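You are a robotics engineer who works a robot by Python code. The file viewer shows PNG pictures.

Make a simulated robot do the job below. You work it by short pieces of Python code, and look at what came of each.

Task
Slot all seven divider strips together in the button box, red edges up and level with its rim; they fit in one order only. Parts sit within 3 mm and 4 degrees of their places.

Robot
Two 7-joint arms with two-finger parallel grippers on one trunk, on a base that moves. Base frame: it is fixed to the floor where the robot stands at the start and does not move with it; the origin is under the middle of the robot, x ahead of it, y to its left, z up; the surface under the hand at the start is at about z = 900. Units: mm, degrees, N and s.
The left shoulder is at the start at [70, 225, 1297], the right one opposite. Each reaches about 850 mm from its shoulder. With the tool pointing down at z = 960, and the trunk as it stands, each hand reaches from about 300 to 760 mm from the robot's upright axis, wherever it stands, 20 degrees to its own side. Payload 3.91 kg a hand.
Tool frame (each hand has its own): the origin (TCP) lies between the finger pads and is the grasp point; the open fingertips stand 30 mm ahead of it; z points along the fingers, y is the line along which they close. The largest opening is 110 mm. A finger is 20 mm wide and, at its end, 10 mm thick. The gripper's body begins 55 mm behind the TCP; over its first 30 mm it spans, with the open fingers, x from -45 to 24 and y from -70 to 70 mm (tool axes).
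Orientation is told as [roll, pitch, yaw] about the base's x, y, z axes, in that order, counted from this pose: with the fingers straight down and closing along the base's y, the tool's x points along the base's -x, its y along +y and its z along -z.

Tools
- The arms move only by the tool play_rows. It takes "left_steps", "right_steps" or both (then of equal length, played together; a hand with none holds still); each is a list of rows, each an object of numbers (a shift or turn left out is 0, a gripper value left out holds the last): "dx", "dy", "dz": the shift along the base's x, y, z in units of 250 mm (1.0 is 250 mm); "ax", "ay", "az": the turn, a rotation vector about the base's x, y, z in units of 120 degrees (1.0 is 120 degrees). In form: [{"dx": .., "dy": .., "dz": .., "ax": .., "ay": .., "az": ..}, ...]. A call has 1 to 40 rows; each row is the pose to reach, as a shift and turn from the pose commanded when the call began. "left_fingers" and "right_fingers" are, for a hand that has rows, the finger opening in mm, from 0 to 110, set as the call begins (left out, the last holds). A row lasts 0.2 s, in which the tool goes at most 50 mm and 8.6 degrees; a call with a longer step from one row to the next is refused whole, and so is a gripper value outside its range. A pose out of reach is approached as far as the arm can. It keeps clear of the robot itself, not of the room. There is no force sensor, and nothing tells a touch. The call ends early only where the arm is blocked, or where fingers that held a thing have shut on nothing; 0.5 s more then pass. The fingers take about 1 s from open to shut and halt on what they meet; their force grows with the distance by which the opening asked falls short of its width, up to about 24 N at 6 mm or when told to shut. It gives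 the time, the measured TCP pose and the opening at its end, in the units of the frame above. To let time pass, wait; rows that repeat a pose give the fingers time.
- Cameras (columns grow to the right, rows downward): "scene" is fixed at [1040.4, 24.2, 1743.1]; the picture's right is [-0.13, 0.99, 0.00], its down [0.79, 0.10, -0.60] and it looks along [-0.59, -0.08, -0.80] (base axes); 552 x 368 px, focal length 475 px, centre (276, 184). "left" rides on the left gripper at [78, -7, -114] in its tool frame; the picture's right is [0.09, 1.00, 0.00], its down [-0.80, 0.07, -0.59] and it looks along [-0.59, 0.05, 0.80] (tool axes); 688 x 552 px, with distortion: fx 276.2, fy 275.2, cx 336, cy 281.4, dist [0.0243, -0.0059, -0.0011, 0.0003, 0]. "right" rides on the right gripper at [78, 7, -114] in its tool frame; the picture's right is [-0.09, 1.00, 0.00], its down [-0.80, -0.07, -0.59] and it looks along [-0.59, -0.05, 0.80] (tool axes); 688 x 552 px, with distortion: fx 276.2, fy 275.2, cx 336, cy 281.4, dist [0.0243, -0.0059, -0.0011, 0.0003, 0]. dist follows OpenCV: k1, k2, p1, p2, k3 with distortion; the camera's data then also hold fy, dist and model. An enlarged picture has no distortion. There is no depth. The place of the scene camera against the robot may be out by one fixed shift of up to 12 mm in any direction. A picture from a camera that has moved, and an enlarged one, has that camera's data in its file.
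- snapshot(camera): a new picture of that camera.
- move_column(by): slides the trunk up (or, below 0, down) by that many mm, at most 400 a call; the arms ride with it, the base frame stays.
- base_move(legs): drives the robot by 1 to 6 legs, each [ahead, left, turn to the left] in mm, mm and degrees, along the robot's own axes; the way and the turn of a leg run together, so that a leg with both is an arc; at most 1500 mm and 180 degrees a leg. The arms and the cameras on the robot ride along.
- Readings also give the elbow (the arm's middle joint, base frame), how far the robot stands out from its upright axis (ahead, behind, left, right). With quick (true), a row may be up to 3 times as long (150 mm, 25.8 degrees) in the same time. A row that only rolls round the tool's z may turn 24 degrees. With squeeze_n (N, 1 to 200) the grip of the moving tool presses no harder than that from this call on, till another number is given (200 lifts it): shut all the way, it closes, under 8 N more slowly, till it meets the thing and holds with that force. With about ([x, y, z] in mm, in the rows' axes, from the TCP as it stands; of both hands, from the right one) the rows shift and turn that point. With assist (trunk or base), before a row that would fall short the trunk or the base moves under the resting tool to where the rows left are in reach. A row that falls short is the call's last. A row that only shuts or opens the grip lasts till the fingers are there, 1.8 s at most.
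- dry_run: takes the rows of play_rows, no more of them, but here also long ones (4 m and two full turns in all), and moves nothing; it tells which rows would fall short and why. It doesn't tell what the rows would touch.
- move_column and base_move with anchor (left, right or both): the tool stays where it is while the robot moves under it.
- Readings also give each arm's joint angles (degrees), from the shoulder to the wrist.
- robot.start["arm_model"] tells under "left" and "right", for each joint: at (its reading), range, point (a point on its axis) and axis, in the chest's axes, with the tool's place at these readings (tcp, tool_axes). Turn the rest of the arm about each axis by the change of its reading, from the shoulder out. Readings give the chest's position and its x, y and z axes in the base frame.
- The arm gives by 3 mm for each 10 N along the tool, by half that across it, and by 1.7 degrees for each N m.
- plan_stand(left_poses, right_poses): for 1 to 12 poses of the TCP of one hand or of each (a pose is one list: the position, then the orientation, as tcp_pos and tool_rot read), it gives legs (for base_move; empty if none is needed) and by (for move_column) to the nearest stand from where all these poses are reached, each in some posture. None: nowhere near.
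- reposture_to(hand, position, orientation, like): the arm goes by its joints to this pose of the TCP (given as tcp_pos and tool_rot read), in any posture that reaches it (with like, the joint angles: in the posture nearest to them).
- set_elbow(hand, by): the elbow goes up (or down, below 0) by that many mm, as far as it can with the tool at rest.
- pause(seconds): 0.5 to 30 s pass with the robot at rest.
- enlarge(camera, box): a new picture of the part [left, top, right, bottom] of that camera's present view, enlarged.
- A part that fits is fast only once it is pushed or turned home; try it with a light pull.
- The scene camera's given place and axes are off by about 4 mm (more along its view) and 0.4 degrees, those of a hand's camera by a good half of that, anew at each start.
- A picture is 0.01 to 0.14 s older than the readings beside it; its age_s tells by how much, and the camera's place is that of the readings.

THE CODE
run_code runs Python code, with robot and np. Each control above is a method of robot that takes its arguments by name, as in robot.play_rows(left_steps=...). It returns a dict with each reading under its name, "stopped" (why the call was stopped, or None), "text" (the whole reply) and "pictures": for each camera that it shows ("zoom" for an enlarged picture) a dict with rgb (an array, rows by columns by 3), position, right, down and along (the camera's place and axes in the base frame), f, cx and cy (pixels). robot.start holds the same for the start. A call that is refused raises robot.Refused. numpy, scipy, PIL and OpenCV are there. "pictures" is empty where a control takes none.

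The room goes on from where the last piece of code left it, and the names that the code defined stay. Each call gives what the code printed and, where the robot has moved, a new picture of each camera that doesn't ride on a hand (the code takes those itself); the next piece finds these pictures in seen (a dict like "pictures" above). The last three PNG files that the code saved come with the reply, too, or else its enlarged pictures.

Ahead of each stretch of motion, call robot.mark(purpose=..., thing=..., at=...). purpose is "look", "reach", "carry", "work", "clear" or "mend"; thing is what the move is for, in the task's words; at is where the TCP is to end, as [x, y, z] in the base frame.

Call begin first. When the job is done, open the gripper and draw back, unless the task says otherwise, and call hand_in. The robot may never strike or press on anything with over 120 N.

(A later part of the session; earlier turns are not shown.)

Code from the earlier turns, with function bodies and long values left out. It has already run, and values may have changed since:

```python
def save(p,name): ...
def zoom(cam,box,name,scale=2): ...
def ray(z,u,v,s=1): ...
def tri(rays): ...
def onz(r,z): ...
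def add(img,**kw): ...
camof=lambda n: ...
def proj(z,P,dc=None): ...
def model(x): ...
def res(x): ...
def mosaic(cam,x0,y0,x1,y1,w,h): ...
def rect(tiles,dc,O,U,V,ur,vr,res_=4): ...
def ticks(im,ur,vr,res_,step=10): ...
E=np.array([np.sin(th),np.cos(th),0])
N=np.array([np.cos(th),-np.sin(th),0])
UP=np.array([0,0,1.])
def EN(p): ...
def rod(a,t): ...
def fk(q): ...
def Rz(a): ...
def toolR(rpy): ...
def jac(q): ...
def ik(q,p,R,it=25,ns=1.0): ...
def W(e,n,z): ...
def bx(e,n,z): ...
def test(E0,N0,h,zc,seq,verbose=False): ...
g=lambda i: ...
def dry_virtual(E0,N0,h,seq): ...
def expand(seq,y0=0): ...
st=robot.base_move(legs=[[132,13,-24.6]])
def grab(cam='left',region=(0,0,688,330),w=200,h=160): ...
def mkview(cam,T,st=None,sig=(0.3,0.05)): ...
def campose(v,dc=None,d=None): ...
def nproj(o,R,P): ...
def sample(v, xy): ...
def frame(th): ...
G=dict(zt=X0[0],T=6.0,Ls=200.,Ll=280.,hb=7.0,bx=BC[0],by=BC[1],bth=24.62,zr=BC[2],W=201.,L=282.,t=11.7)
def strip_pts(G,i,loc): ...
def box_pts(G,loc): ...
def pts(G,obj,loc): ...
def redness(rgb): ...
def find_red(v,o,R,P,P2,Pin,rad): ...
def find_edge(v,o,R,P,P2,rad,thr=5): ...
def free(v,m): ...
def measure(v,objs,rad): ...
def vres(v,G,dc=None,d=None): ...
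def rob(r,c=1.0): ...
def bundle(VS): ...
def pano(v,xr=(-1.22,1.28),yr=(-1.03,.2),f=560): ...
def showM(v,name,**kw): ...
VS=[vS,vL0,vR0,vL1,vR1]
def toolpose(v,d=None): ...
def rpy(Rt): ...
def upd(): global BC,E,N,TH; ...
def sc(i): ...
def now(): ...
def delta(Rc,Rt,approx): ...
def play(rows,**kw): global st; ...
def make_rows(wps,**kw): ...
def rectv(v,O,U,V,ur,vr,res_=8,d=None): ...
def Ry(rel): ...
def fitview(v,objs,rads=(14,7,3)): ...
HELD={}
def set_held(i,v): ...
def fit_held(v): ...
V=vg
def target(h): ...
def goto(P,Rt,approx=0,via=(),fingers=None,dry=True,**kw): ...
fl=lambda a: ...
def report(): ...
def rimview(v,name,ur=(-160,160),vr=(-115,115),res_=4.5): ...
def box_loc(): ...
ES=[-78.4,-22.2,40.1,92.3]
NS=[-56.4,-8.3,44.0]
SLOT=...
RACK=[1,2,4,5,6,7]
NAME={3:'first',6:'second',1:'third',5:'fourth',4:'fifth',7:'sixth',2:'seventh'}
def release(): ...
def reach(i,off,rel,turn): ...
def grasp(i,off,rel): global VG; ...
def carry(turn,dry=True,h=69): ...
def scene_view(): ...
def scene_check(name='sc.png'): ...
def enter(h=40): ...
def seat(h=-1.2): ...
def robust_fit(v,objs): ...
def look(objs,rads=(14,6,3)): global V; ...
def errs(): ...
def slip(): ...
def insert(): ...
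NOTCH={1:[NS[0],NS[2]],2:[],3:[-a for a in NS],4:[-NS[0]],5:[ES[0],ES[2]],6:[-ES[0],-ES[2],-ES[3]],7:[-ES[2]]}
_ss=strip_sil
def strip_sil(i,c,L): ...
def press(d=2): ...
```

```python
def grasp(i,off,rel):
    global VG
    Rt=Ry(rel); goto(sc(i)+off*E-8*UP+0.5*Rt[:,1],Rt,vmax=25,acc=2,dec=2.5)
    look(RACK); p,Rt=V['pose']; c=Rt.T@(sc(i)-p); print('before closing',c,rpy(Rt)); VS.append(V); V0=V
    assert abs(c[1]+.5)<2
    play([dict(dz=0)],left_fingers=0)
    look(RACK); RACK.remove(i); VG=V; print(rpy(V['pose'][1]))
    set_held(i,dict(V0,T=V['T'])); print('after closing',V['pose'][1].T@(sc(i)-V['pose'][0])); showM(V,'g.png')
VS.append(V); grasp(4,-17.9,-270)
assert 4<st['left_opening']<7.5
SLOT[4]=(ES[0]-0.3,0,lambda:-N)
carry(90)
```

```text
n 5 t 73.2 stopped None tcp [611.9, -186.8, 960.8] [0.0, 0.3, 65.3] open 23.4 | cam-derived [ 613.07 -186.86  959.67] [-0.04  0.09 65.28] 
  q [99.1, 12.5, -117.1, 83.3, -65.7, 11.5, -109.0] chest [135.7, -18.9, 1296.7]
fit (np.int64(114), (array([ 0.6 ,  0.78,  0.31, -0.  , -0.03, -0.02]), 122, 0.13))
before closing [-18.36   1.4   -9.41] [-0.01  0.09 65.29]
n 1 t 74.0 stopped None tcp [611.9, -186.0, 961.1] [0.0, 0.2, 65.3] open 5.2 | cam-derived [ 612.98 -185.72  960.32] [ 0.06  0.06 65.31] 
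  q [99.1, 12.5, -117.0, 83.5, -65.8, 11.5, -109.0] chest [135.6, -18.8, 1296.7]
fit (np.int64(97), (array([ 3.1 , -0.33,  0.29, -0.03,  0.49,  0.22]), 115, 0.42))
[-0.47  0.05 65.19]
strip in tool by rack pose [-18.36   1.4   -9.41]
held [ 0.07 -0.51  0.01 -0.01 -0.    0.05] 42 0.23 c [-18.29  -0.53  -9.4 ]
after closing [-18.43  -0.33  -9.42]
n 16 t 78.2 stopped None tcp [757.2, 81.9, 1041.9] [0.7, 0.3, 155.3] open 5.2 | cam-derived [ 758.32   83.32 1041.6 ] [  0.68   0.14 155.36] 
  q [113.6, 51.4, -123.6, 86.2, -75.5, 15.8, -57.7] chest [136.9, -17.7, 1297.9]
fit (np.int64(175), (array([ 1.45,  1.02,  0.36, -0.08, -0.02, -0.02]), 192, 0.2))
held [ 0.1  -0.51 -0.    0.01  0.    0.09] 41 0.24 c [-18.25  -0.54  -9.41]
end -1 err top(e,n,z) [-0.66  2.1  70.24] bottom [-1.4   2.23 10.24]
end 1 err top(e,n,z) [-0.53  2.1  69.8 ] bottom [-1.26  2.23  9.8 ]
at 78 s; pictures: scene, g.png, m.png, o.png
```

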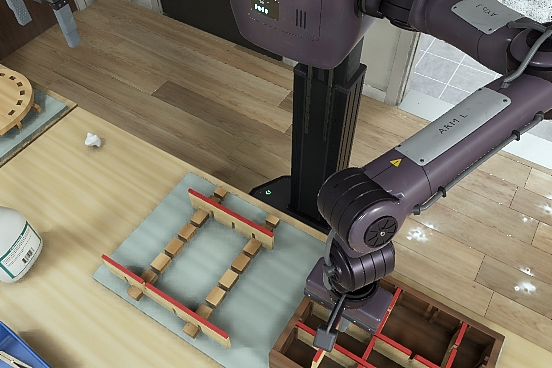

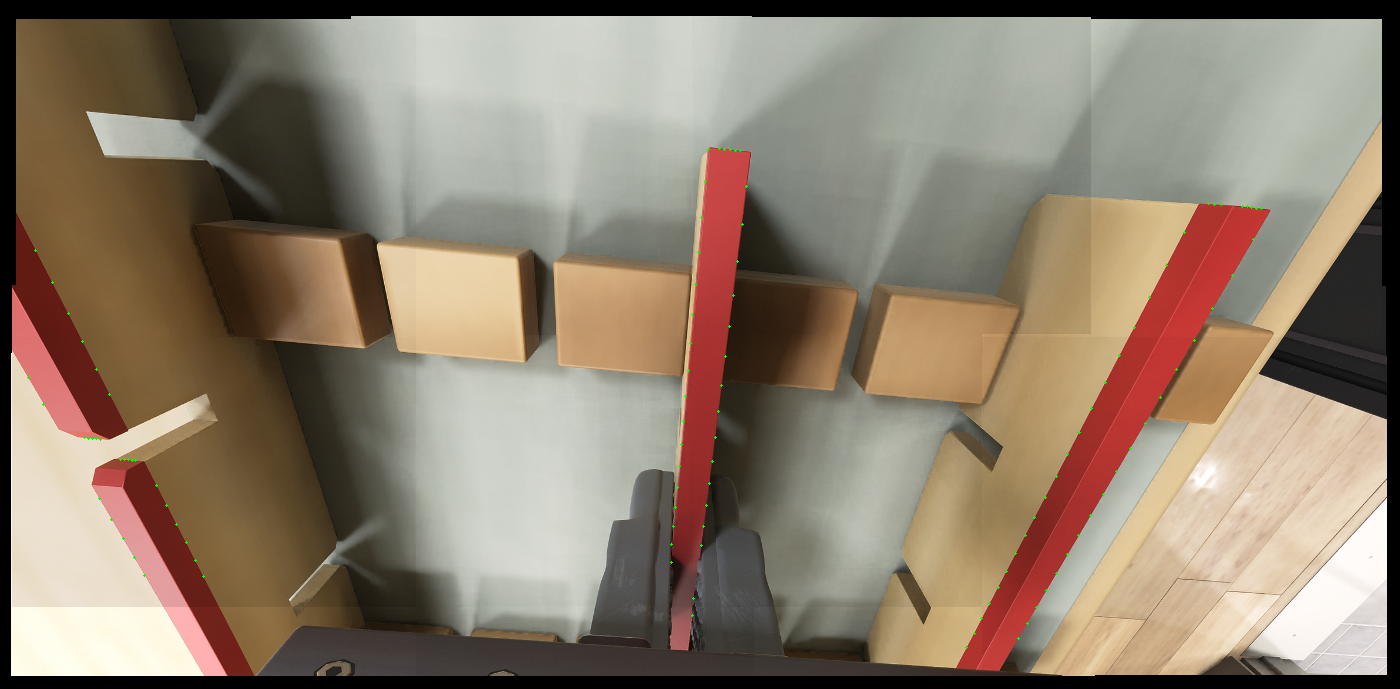

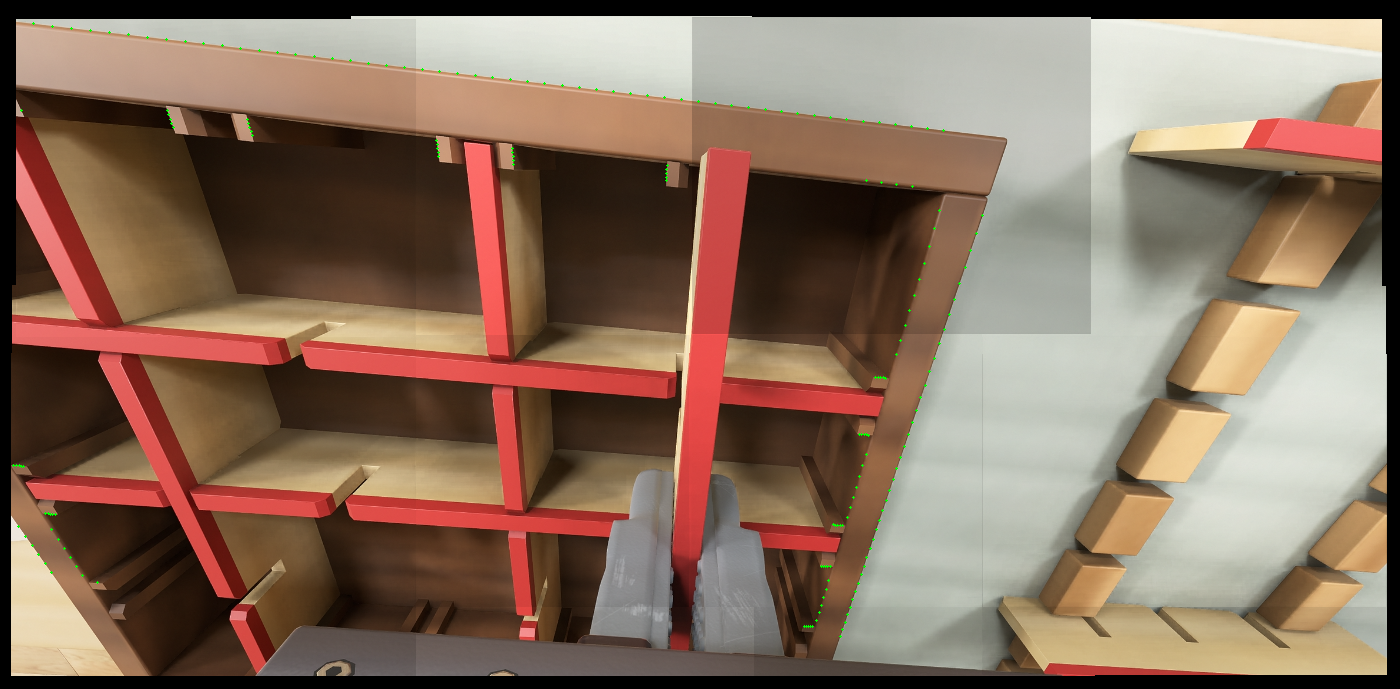

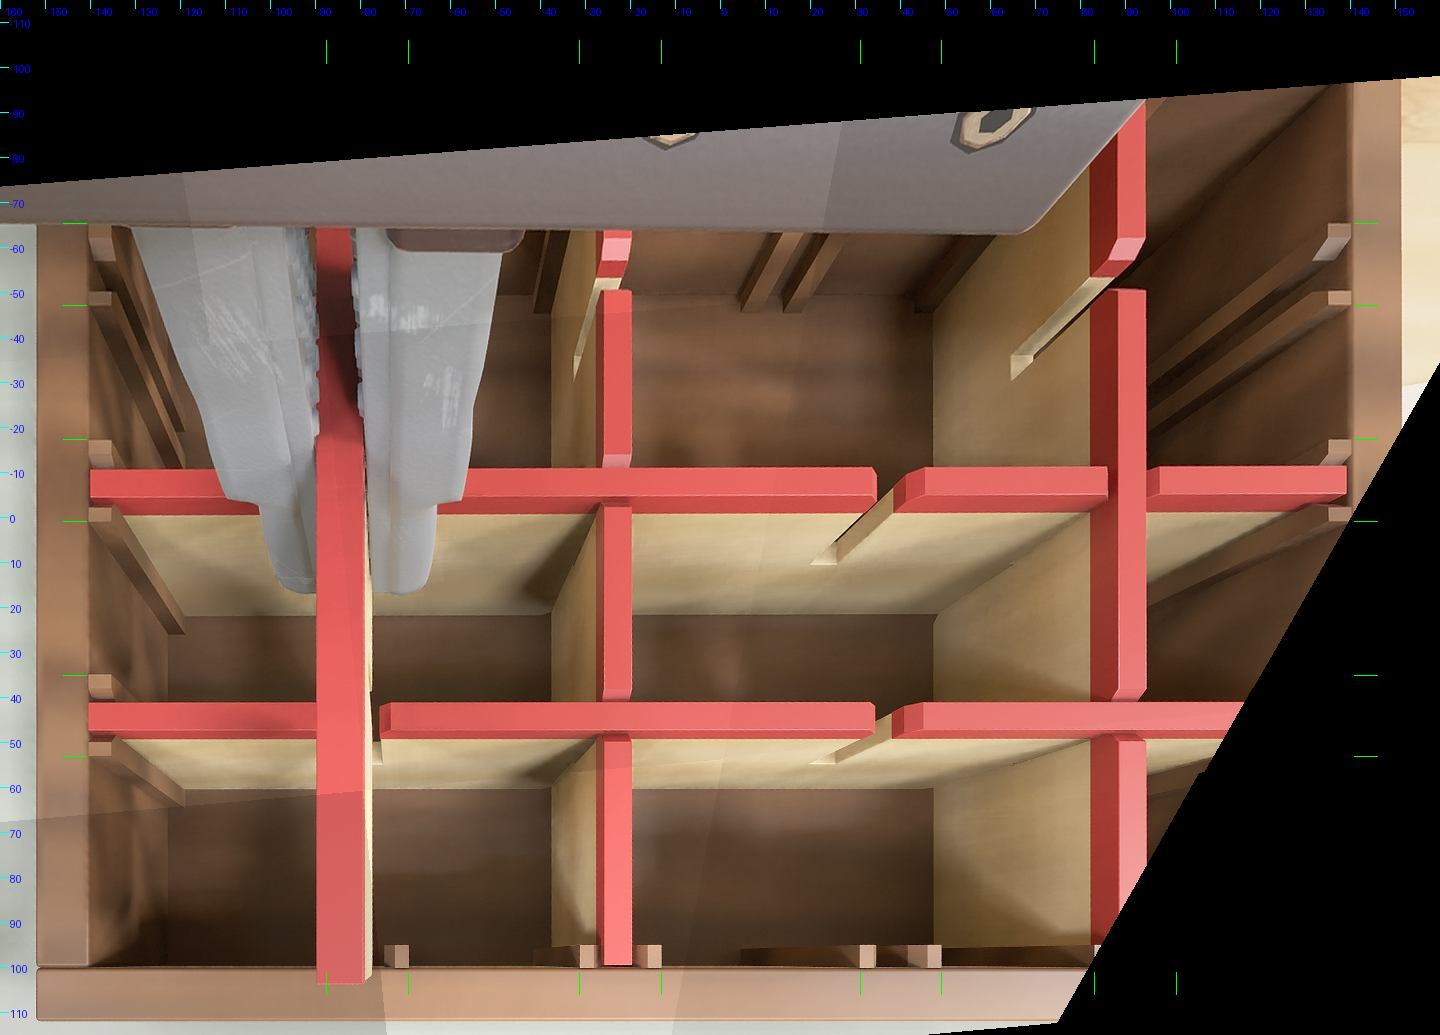

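```python
SLOT[4]=(ES[0]-0.4,0,lambda:-N)
def insert():
    enter(); e=errs(); s=slip(); print('slip',s)
    if np.abs(e[:,:2]).max()<1.5 and np.abs(e[:,2]-40).max()<2 and s<0.08:
        seat(-1.8); print('slip',slip())
    else: print('HOLD')
VS.append(V); insert()
```

```text
n 6 t 79.7 stopped None tcp [754.0, 84.3, 1012.6] [0.1, 0.3, 155.4] open 5.2 | cam-derived [ 754.71   84.   1011.64] [  0.19   0.21 155.25] 
  q [110.1, 51.7, -124.0, 86.7, -72.3, 13.1, -56.9] chest [137.2, -17.9, 1297.9]
fit (np.int64(140), (array([-0.15,  0.35,  0.07, -0.05,  0.12,  0.2 ]), 155, 0.19))
held [ 0.15 -0.53 -0.    0.   -0.    0.14] 41 0.41 c [-18.21  -0.58  -9.41]
end -1 err top(e,n,z) [ 0.34 -0.94 40.17] bottom [  0.37  -0.78 -19.83]
end 1 err top(e,n,z) [ 0.71 -0.94 39.65] bottom [  0.75  -0.78 -20.35]
slip 0.006362418675851512
n 7 t 81.3 stopped None tcp [754.5, 84.3, 973.9] [0.0, 0.2, 155.4] open 5.2 | cam-derived [754.55  85.22 972.75] [  0.13   0.19 155.41] 
  q [104.9, 50.7, -124.5, 84.6, -67.7, 11.2, -56.9] chest [136.7, -17.7, 1298.0]
fit (np.int64(89), (array([ 0.8 , -0.89,  0.06, -0.09,  0.12,  0.  ]), 110, 0.29))
held [ 0.14 -0.57 -0.    0.   -0.    0.18] 36 0.33 c [-18.21  -0.63  -9.41]
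end -1 err top(e,n,z) [ 0.51 -0.42  0.55] bottom [  0.48  -0.23 -59.45]
end 1 err top(e,n,z) [ 0.97 -0.42 -0.09] bottom [  0.95  -0.23 -60.09]
slip 0.0032529659395331037
at 81 s; pictures: scene, m.png
```

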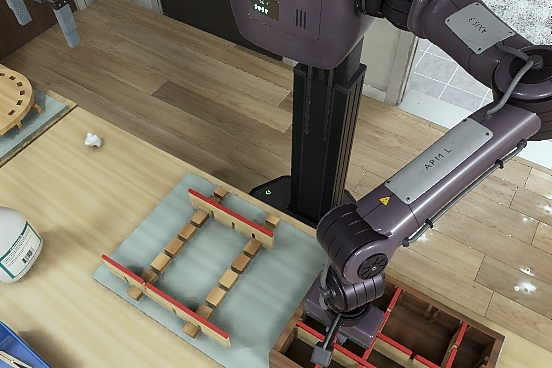

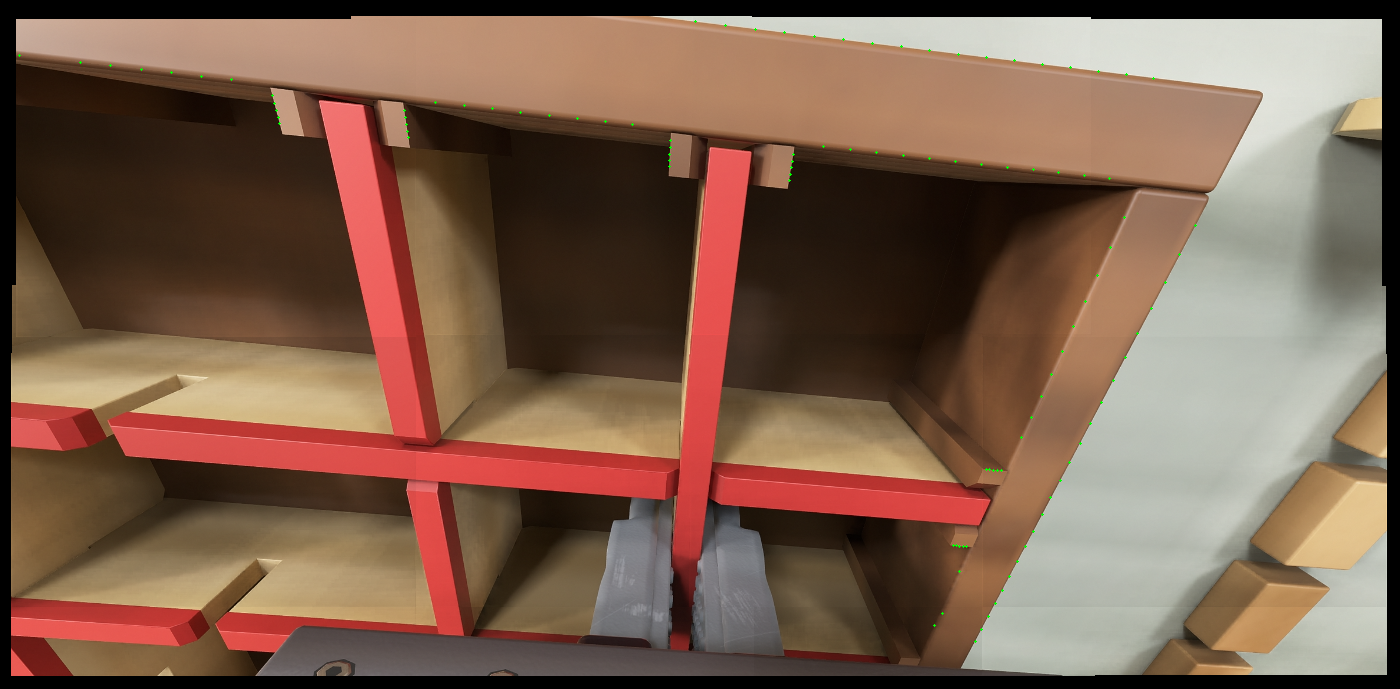

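```python
p=V['pose'][0]
seq=[(p+68*UP,0),(sc(7)-7*E+66*UP,90),(sc(7)-7*E-8*UP,90),(sc(7)-7*E+90*UP,90),((sc(7)+bx(7,-56,0))/2+85*UP,0),(bx(7,-56,76),-90),(bx(7,-56,-10),-90)]
d=robot.dry_run(left_steps=[dict(zip(('dx','dy','dz','az'),fl(np.r_[(q-p)/250,y/120]))) for q,y in seq])['text'];print(d)
def release():
    robot.mark(purpose='clear',thing=NAME[HELD['i']]+' divider strip',at=fl(V['pose'][0]+65*UP))
    play([dict(dz=0)],left_fingers=24)
    assert st['left_opening']>18
    look(['box'])
if 'every row' in d:
    release(); reach(7,-7,-90,90); zoom('scene',[265,208,505,368],'b4')
```

```text
every row is in reach
n 1 t 82.6 stopped None tcp [753.2, 84.4, 971.2] [0.1, 0.2, 155.4] open 24.2 | cam-derived [754.39  84.87 972.15] [  0.09   0.12 155.32] 
  q [104.8, 50.6, -124.5, 84.5, -67.6, 11.2, -56.9] chest [136.6, -17.7, 1297.9]
fit (np.int64(89), (array([ 0.2 , -0.99,  0.57, -0.11,  0.02,  0.05]), 111, 0.31))
n 16 t 87.0 stopped None tcp [724.2, -224.9, 1017.2] [-0.1, -0.1, -114.6] open 24.2 | cam-derived [ 726.11 -223.6  1017.08] [  -0.1    -0.14 -114.5 ] 
  q [98.5, -2.9, -120.4, 41.7, -74.8, 28.5, 46.0] chest [136.2, -18.2, 1297.4]
fit (np.int64(98), (array([ 0.15,  0.16,  0.42,  0.01, -0.07, -0.1 ]), 99, 0.27))
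strip in tool [ 5.75 -0.46 47.58] [   0.02   -0.14 -114.55]
b4 {'f': 1093.3, 'cx': 25.3, 'cy': -55.2} (368, 552, 3)
at 87 s; pictures: scene, m.png, b4.png
```

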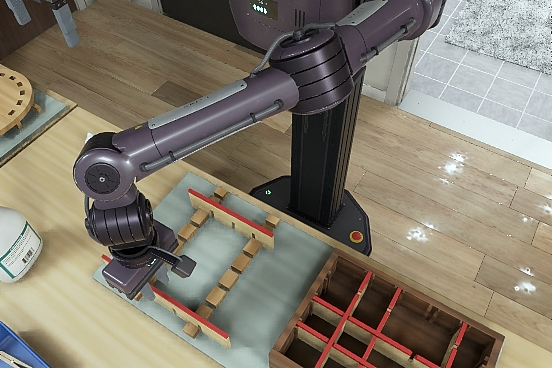

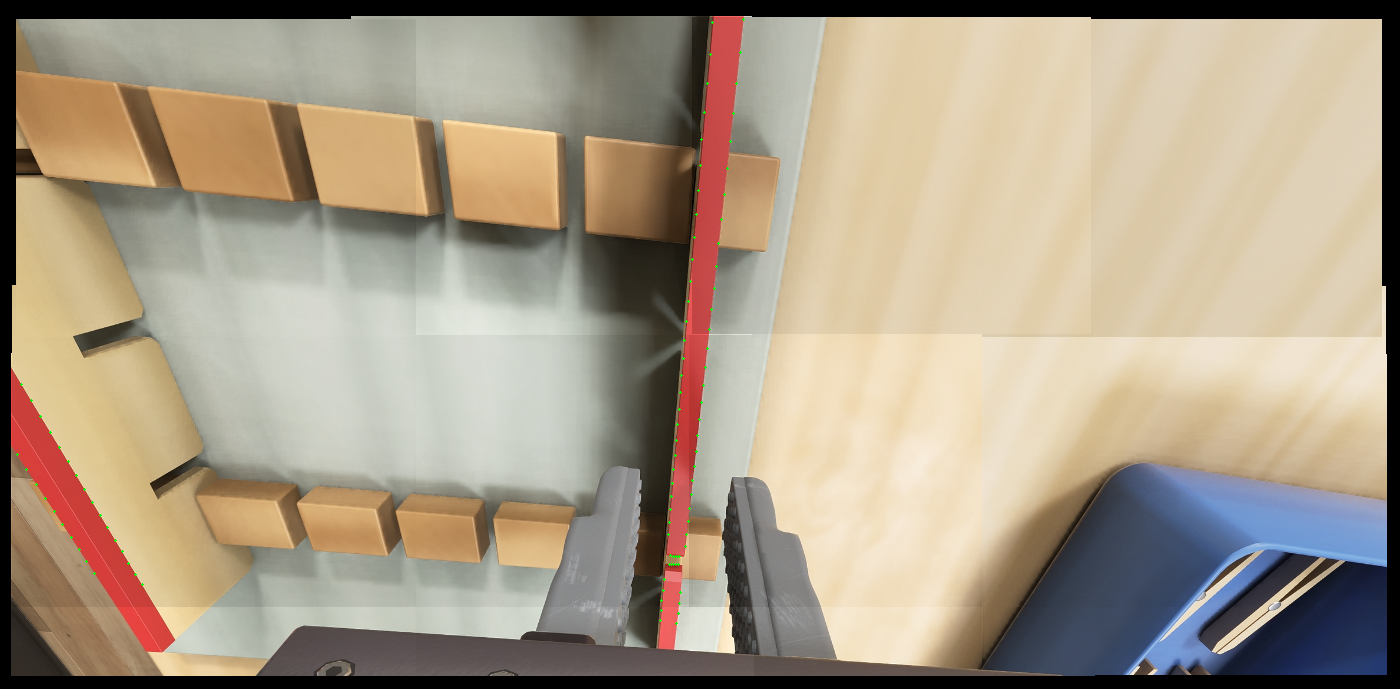

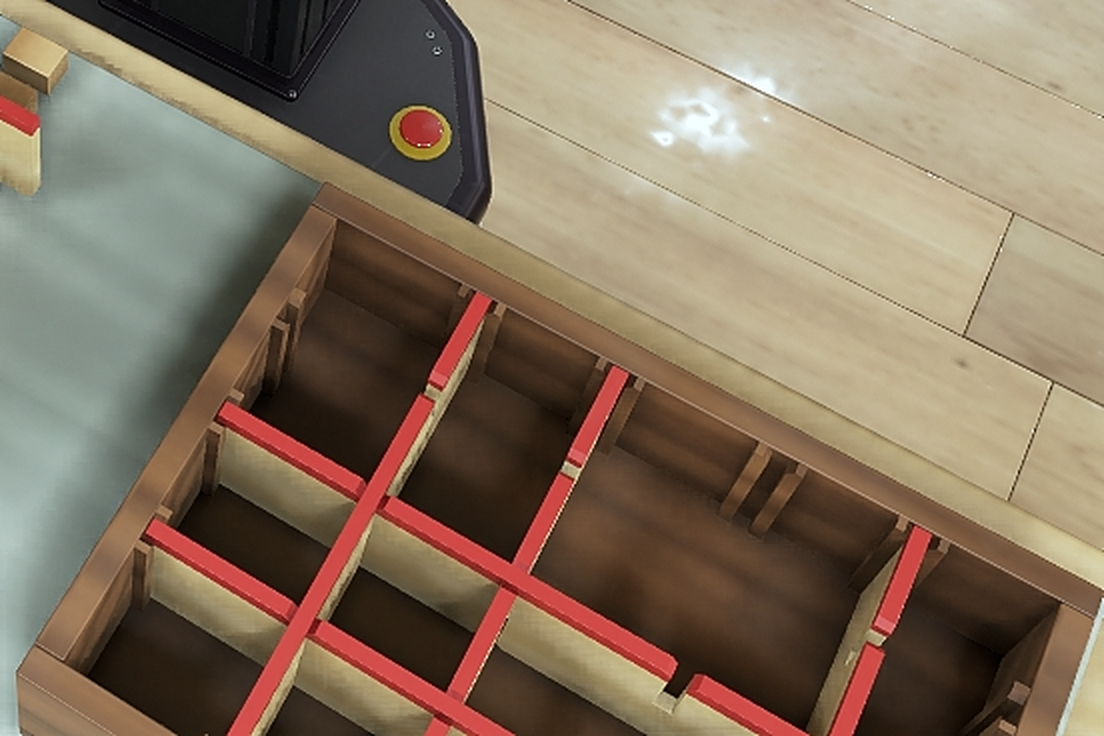

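```python
def grasp(i,off,rel):
    global VG,V
    Rt=Ry(rel); goto(sc(i)+off*E-8*UP+0.5*Rt[:,1],Rt,vmax=25,acc=2,dec=2.5)
    look(RACK); p,Rt=V['pose']; c=Rt.T@(sc(i)-p); print('before closing',c,rpy(Rt)); V0=V
    assert abs(c[1]+.5)<2.2
    play([dict(dz=0)],left_fingers=0); RACK.remove(i)
    V=dict(V0,T=grab()); VG=V; set_held(i,V); showM(V,'g.png')
grasp(7,-7,-90)
assert 4<st['left_opening']<7.5
SLOT[7]=(-0.1,NS[0],lambda:-E)
carry(-180); scene_check()
```

```text
n 5 t 88.4 stopped None tcp [723.8, -226.3, 961.6] [-0.2, -0.1, -114.5] open 24.2 | cam-derived [ 725.92 -227.47  960.32] [  -0.16   -0.18 -114.38] 
  q [91.8, -5.3, -122.7, 36.3, -70.5, 27.2, 45.7] chest [136.2, -18.4, 1297.4]
fit (np.int64(45), (array([ 0.04,  0.66, -0.88,  0.03,  0.16, -0.07]), 45, 0.2))
before closing [ 8.92 -1.22 -7.83] [  -0.24   -0.21 -114.54]
n 1 t 89.2 stopped None tcp [723.8, -226.2, 961.7] [-0.2, 0.0, -114.6] open 5.4 | cam-derived [ 725.95 -227.3   960.53] [  -0.21   -0.11 -114.41] 
  q [91.9, -5.4, -122.7, 36.3, -70.6, 27.2, 45.7] chest [136.3, -18.5, 1297.4]
strip in tool by rack pose [ 8.92 -1.22 -7.83]
held [ 0.   -0.29  0.   -0.    0.    0.02] 42 0.24 c [ 8.92 -0.29 -7.83]
n 27 t 96.2 stopped None tcp [723.0, 195.7, 1043.0] [0.2, -0.1, 65.1] open 5.4 | cam-derived [ 724.08  195.2  1042.01] [ 0.11 -0.15 65.29] 
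  q [131.9, 67.7, -142.0, 96.8, -76.0, 13.0, -156.6] chest [136.9, -16.0, 1296.4]
fit (np.int64(153), (array([ 0.63, -0.06,  0.6 , -0.06, -0.04, -0.07]), 166, 0.37))
held [-0.04 -0.42 -0.01  0.01  0.01 -0.01] 39 0.43 c [ 8.88 -0.41 -7.84]
end -1 err top(e,n,z) [ 0.29 -0.56 67.77] bottom [ 0.14 -0.73  7.77]
end 1 err top(e,n,z) [ 0.29 -0.71 68.44] bottom [ 0.14 -0.89  8.44]
at 96 s; pictures: scene, m.png, o.png, sc.png
```

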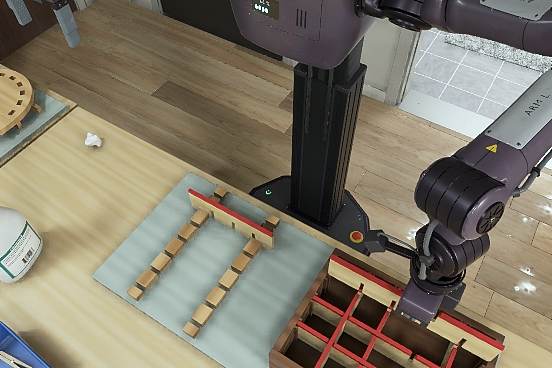

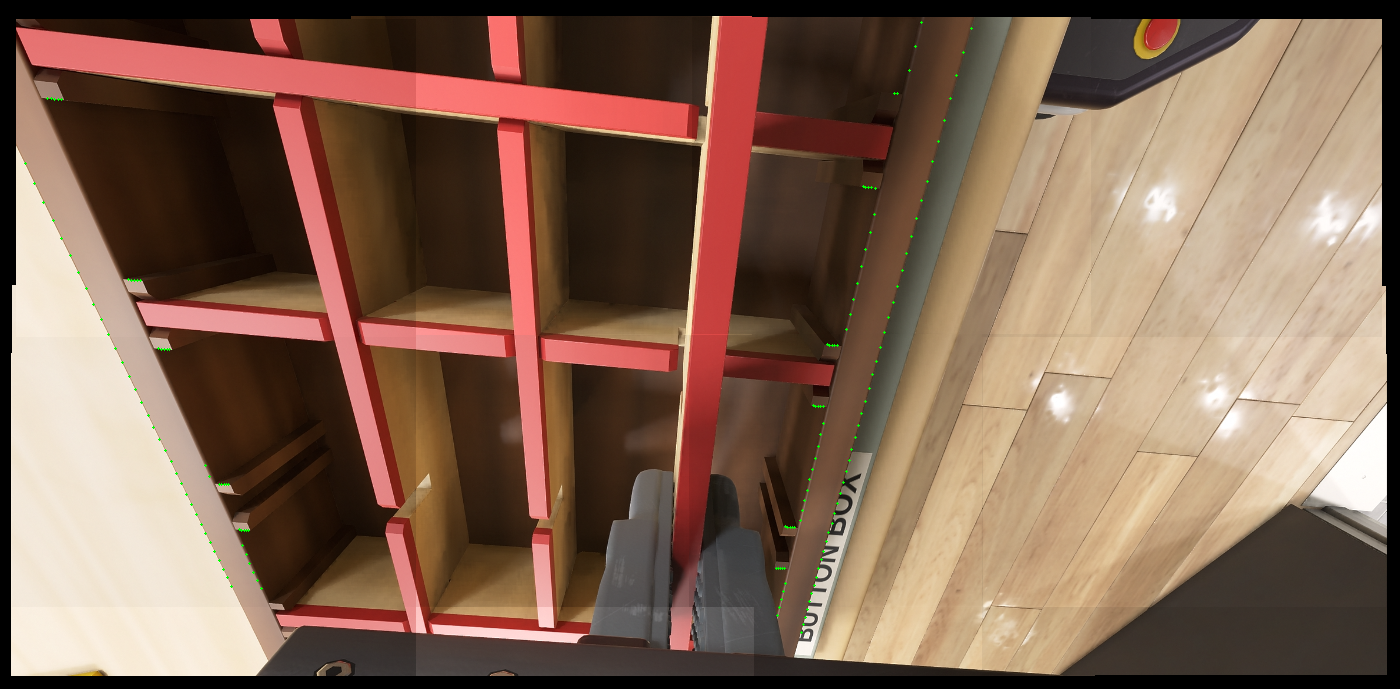

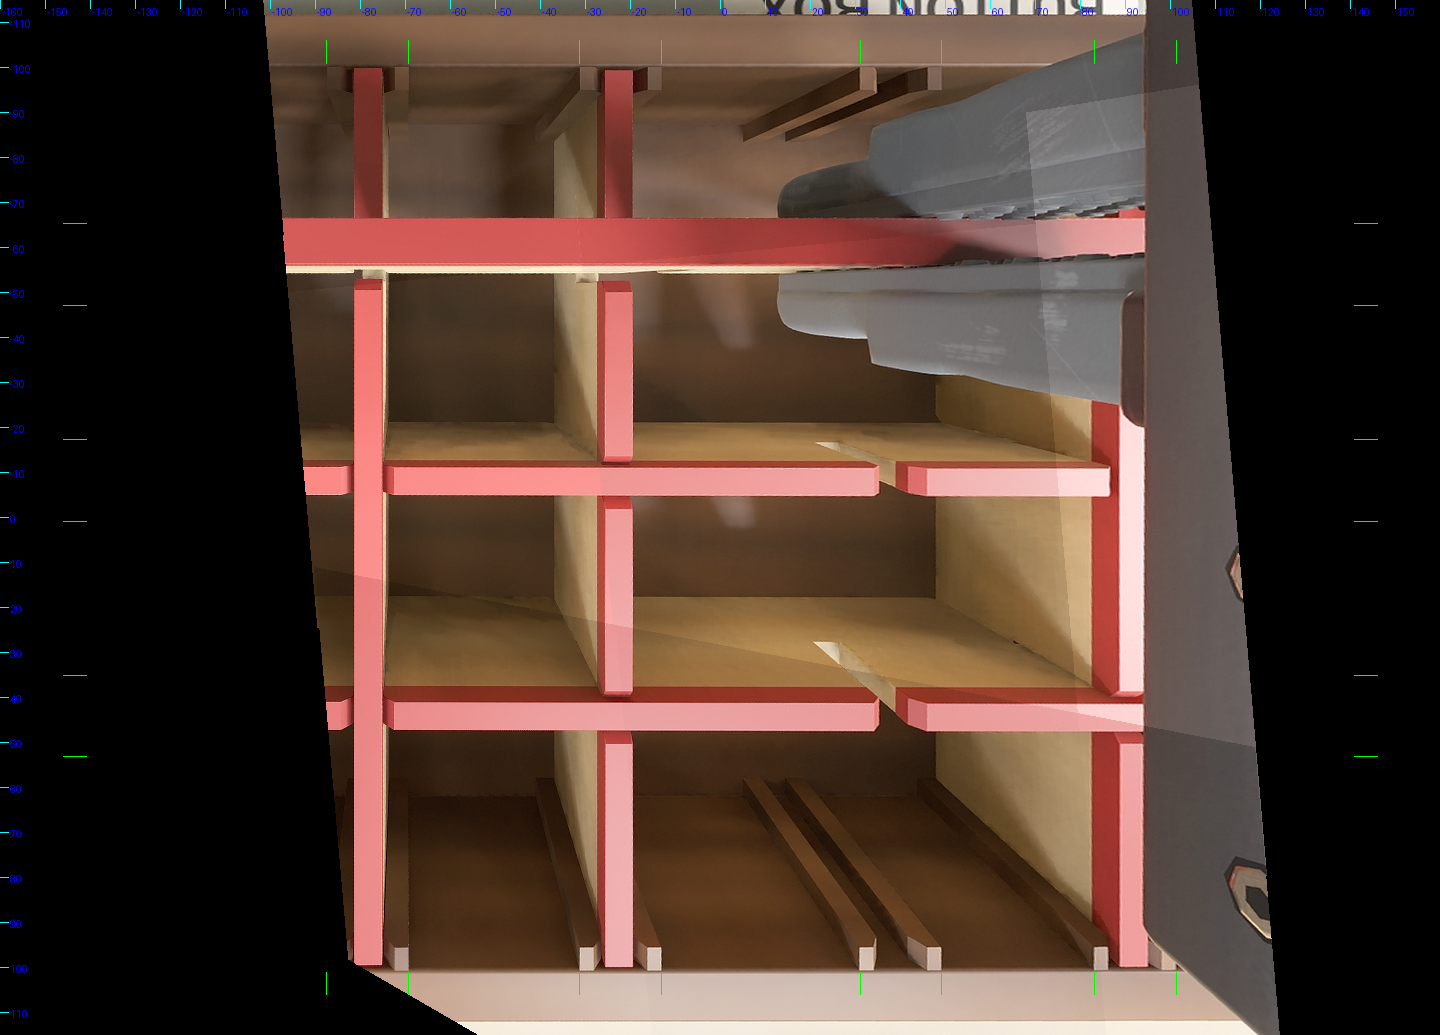

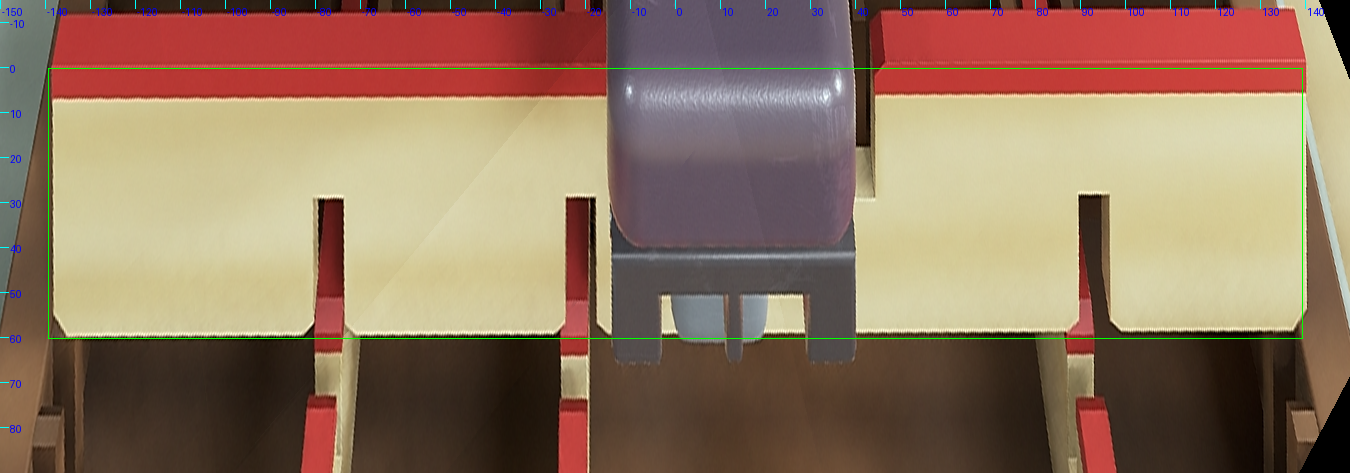

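```python
p,Rt=V['pose']
HELD['c0']=HELD['c0']+Rt.T@(1.0*E+0.5*UP)
ax=Rt.T@np.cross(E,UP); HELD['F0']=rod(ax,np.radians(0.15))@HELD['F0']
fit_held(V); report()
insert(); scene_check()
```

```text
held [-0.01 -0.44 -0.    0.01  0.01  0.  ] 39 0.38 c [ 7.91 -0.44 -8.34]
end -1 err top(e,n,z) [ 1.25 -0.52 68.63] bottom [ 1.27 -0.69  8.63]
end 1 err top(e,n,z) [ 1.26 -0.71 68.57] bottom [ 1.27 -0.88  8.57]
n 6 t 97.7 stopped None tcp [723.0, 192.9, 1014.1] [0.1, -0.1, 65.2] open 5.4 | cam-derived [ 723.49  193.27 1013.15] [ 0.11 -0.25 65.27] 
  q [124.2, 69.0, -137.2, 96.0, -74.0, 9.9, -156.8] chest [137.1, -15.9, 1296.3]
fit (np.int64(126), (array([ 0.62,  1.15,  0.29, -0.1 ,  0.05,  0.04]), 128, 0.22))
held [-0.01 -0.43 -0.    0.01  0.01  0.  ] 37 0.35 c [ 7.91 -0.43 -8.34]
end -1 err top(e,n,z) [-0.03 -0.14 40.85] bottom [  0.06  -0.18 -19.15]
end 1 err top(e,n,z) [-0.03 -0.27 40.44] bottom [  0.06  -0.3  -19.56]
slip 0.0075390799464046445
n 7 t 99.4 stopped None tcp [722.4, 194.4, 972.6] [0.1, 0.0, 65.2] open 5.4 | cam-derived [723.42 193.26 972.36] [ 0.01 -0.11 65.31] 
  q [112.7, 69.5, -130.4, 93.8, -70.4, 6.4, -157.7] chest [135.4, -15.8, 1297.4]
fit (np.int64(65), (array([ 0.5 ,  0.59,  0.07,  0.05, -0.02, -0.11]), 65, 0.1))
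held [-0.01 -0.41 -0.    0.01  0.    0.01] 35 0.37 c [ 7.91 -0.41 -8.34]
end -1 err top(e,n,z) [-0.36 -0.11  0.1 ] bottom [ -0.27  -0.21 -59.9 ]
end 1 err top(e,n,z) [-0.36 -0.51 -0.33] bottom [ -0.27  -0.61 -60.33]
slip 0.00401965163019205
at 99 s; pictures: scene, m.png, sc.png
```

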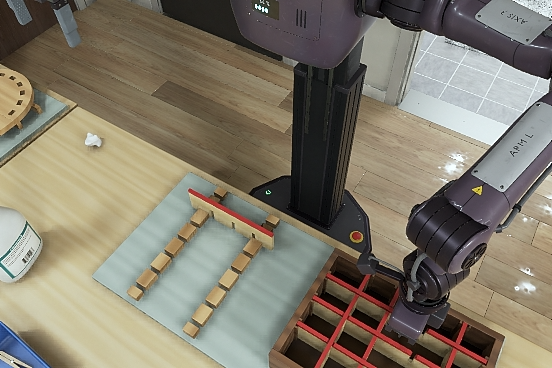

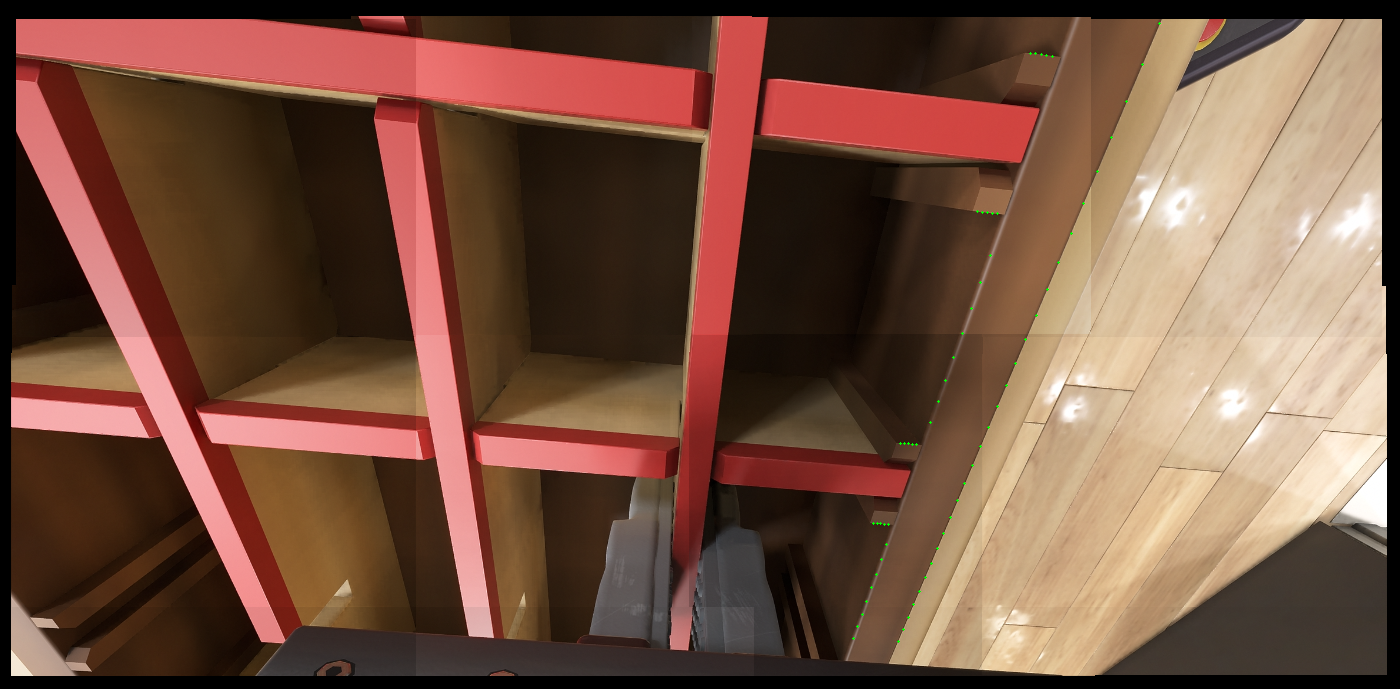

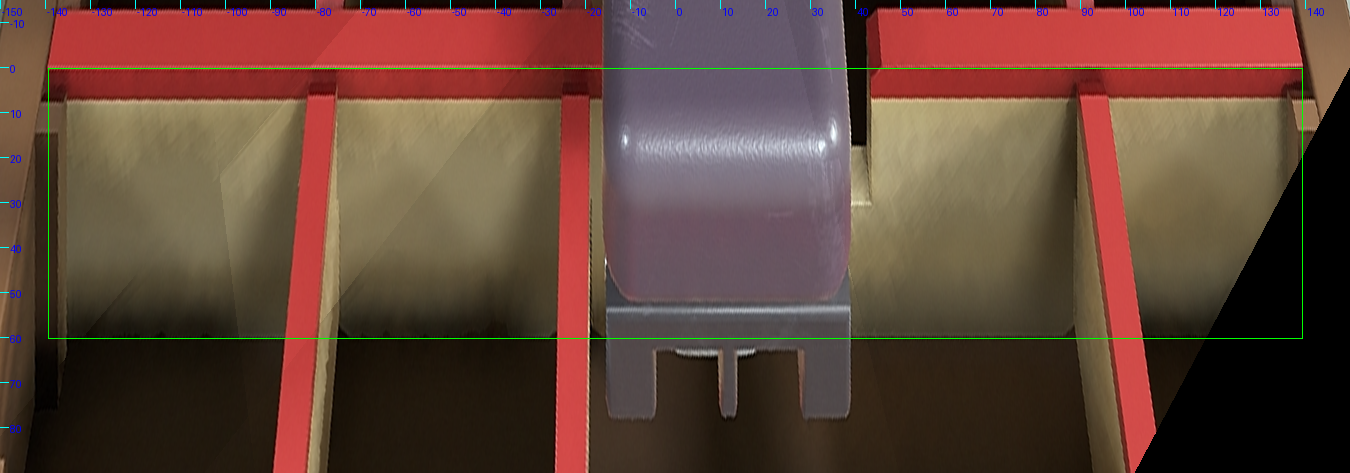

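```python
release(); reach(2,-17.9,-270,0); zoom('scene',[265,208,505,368],'b4')
```

```text
n 1 t 100.2 stopped None tcp [721.6, 194.4, 970.0] [0.2, 0.0, 65.2] open 23.6 | cam-derived [722.26 194.93 970.22] [ 0.08 -0.08 65.22] 
  q [112.5, 69.5, -130.6, 93.9, -70.1, 6.3, -157.6] chest [135.6, -16.2, 1297.6]
fit (np.int64(61), (array([-0.5 , -0.68, -0.12,  0.01, -0.02, -0.01]), 61, 0.18))
n 14 t 104.2 stopped None tcp [540.0, -151.0, 1016.8] [-0.1, 0.1, 65.3] open 23.6 | cam-derived [ 539.27 -150.22 1015.67] [-0.1   0.02 65.41] 
  q [107.0, 19.6, -112.5, 106.2, -69.5, 10.4, -94.9] chest [136.5, -18.0, 1298.5]
fit (np.int64(66), (array([-0.39, -0.06, -0.23, -0.03,  0.07, -0.01]), 66, 0.18))
strip in tool [-16.93   0.55  46.5 ] [-0.15  0.05 65.36]
b4 {'f': 1093.3, 'cx': 25.3, 'cy': -55.2} (368, 552, 3)
at 104 s; pictures: scene, m.png, b4.png
```

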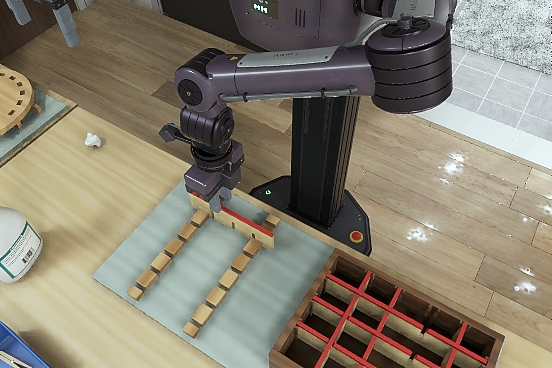

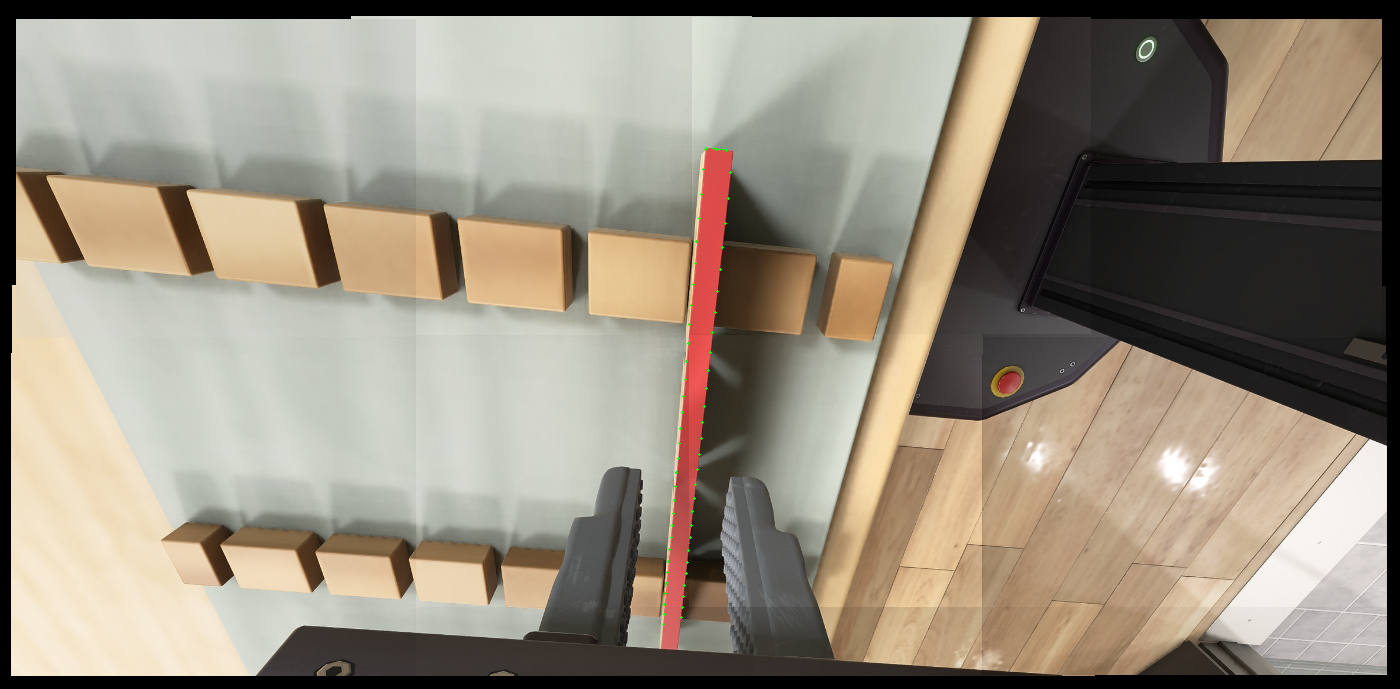

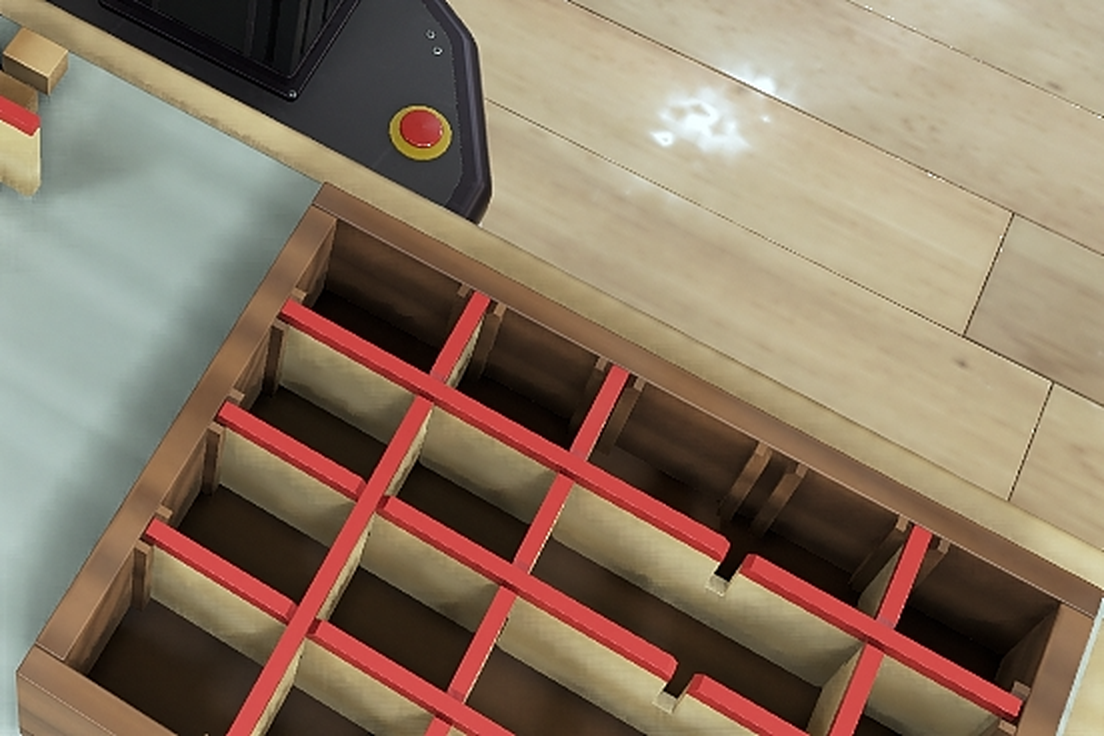

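```python
grasp(2,-17.9,-270)
assert 4<st['left_opening']<7.5
SLOT[2]=(ES[2]-0.1,0,lambda:-N)
carry(90)
```

```text
n 5 t 105.4 stopped None tcp [537.5, -151.7, 962.2] [-0.1, 0.0, 65.3] open 23.6 | cam-derived [ 538.73 -152.58  963.35] [-0.23  0.02 65.32] 
  q [102.0, 17.2, -117.1, 103.2, -64.5, 5.6, -95.7] chest [135.3, -17.1, 1296.8]
fit (np.int64(47), (array([ 0.29,  0.52,  0.27,  0.03, -0.03, -0.02]), 47, 0.18))
before closing [-18.46  -0.09  -5.79] [-0.2  -0.01 65.32]
n 1 t 106.4 stopped None tcp [538.5, -151.8, 963.6] [-0.1, 0.0, 65.3] open 5.3 | cam-derived [ 537.69 -152.44  963.58] [-0.05 -0.07 65.38] 
  q [101.9, 17.0, -117.2, 103.1, -64.5, 5.6, -95.7] chest [135.3, -17.2, 1296.8]
strip in tool by rack pose [-18.46  -0.09  -5.79]
held [-0.57 -0.33 -0.    0.01  0.   -0.03] 43 0.36 c [-19.02  -0.32  -5.79]
n 16 t 110.9 stopped None tcp [804.1, 191.4, 1043.5] [0.2, 0.0, 155.4] open 5.3 | cam-derived [ 804.05  190.5  1043.44] [  0.29  -0.08 155.36] 
  q [114.5, 56.5, -128.6, 71.7, -76.9, 18.3, -77.4] chest [136.6, -15.8, 1298.3]
fit (np.int64(221), (array([-1.58, -0.76, -0.45, -0.06, -0.02, -0.01]), 284, 0.24))
held [-0.5  -0.4  -0.01  0.02  0.01  0.07] 42 0.61 c [-18.96  -0.42  -5.79]
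end -1 err top(e,n,z) [ 0.13 -0.21 67.9 ] bottom [-0.18 -0.21  7.9 ]
end 1 err top(e,n,z) [ 0.14 -0.21 67.91] bottom [-0.17 -0.21  7.91]
at 111 s; pictures: scene, g.png, m.png, o.png
```

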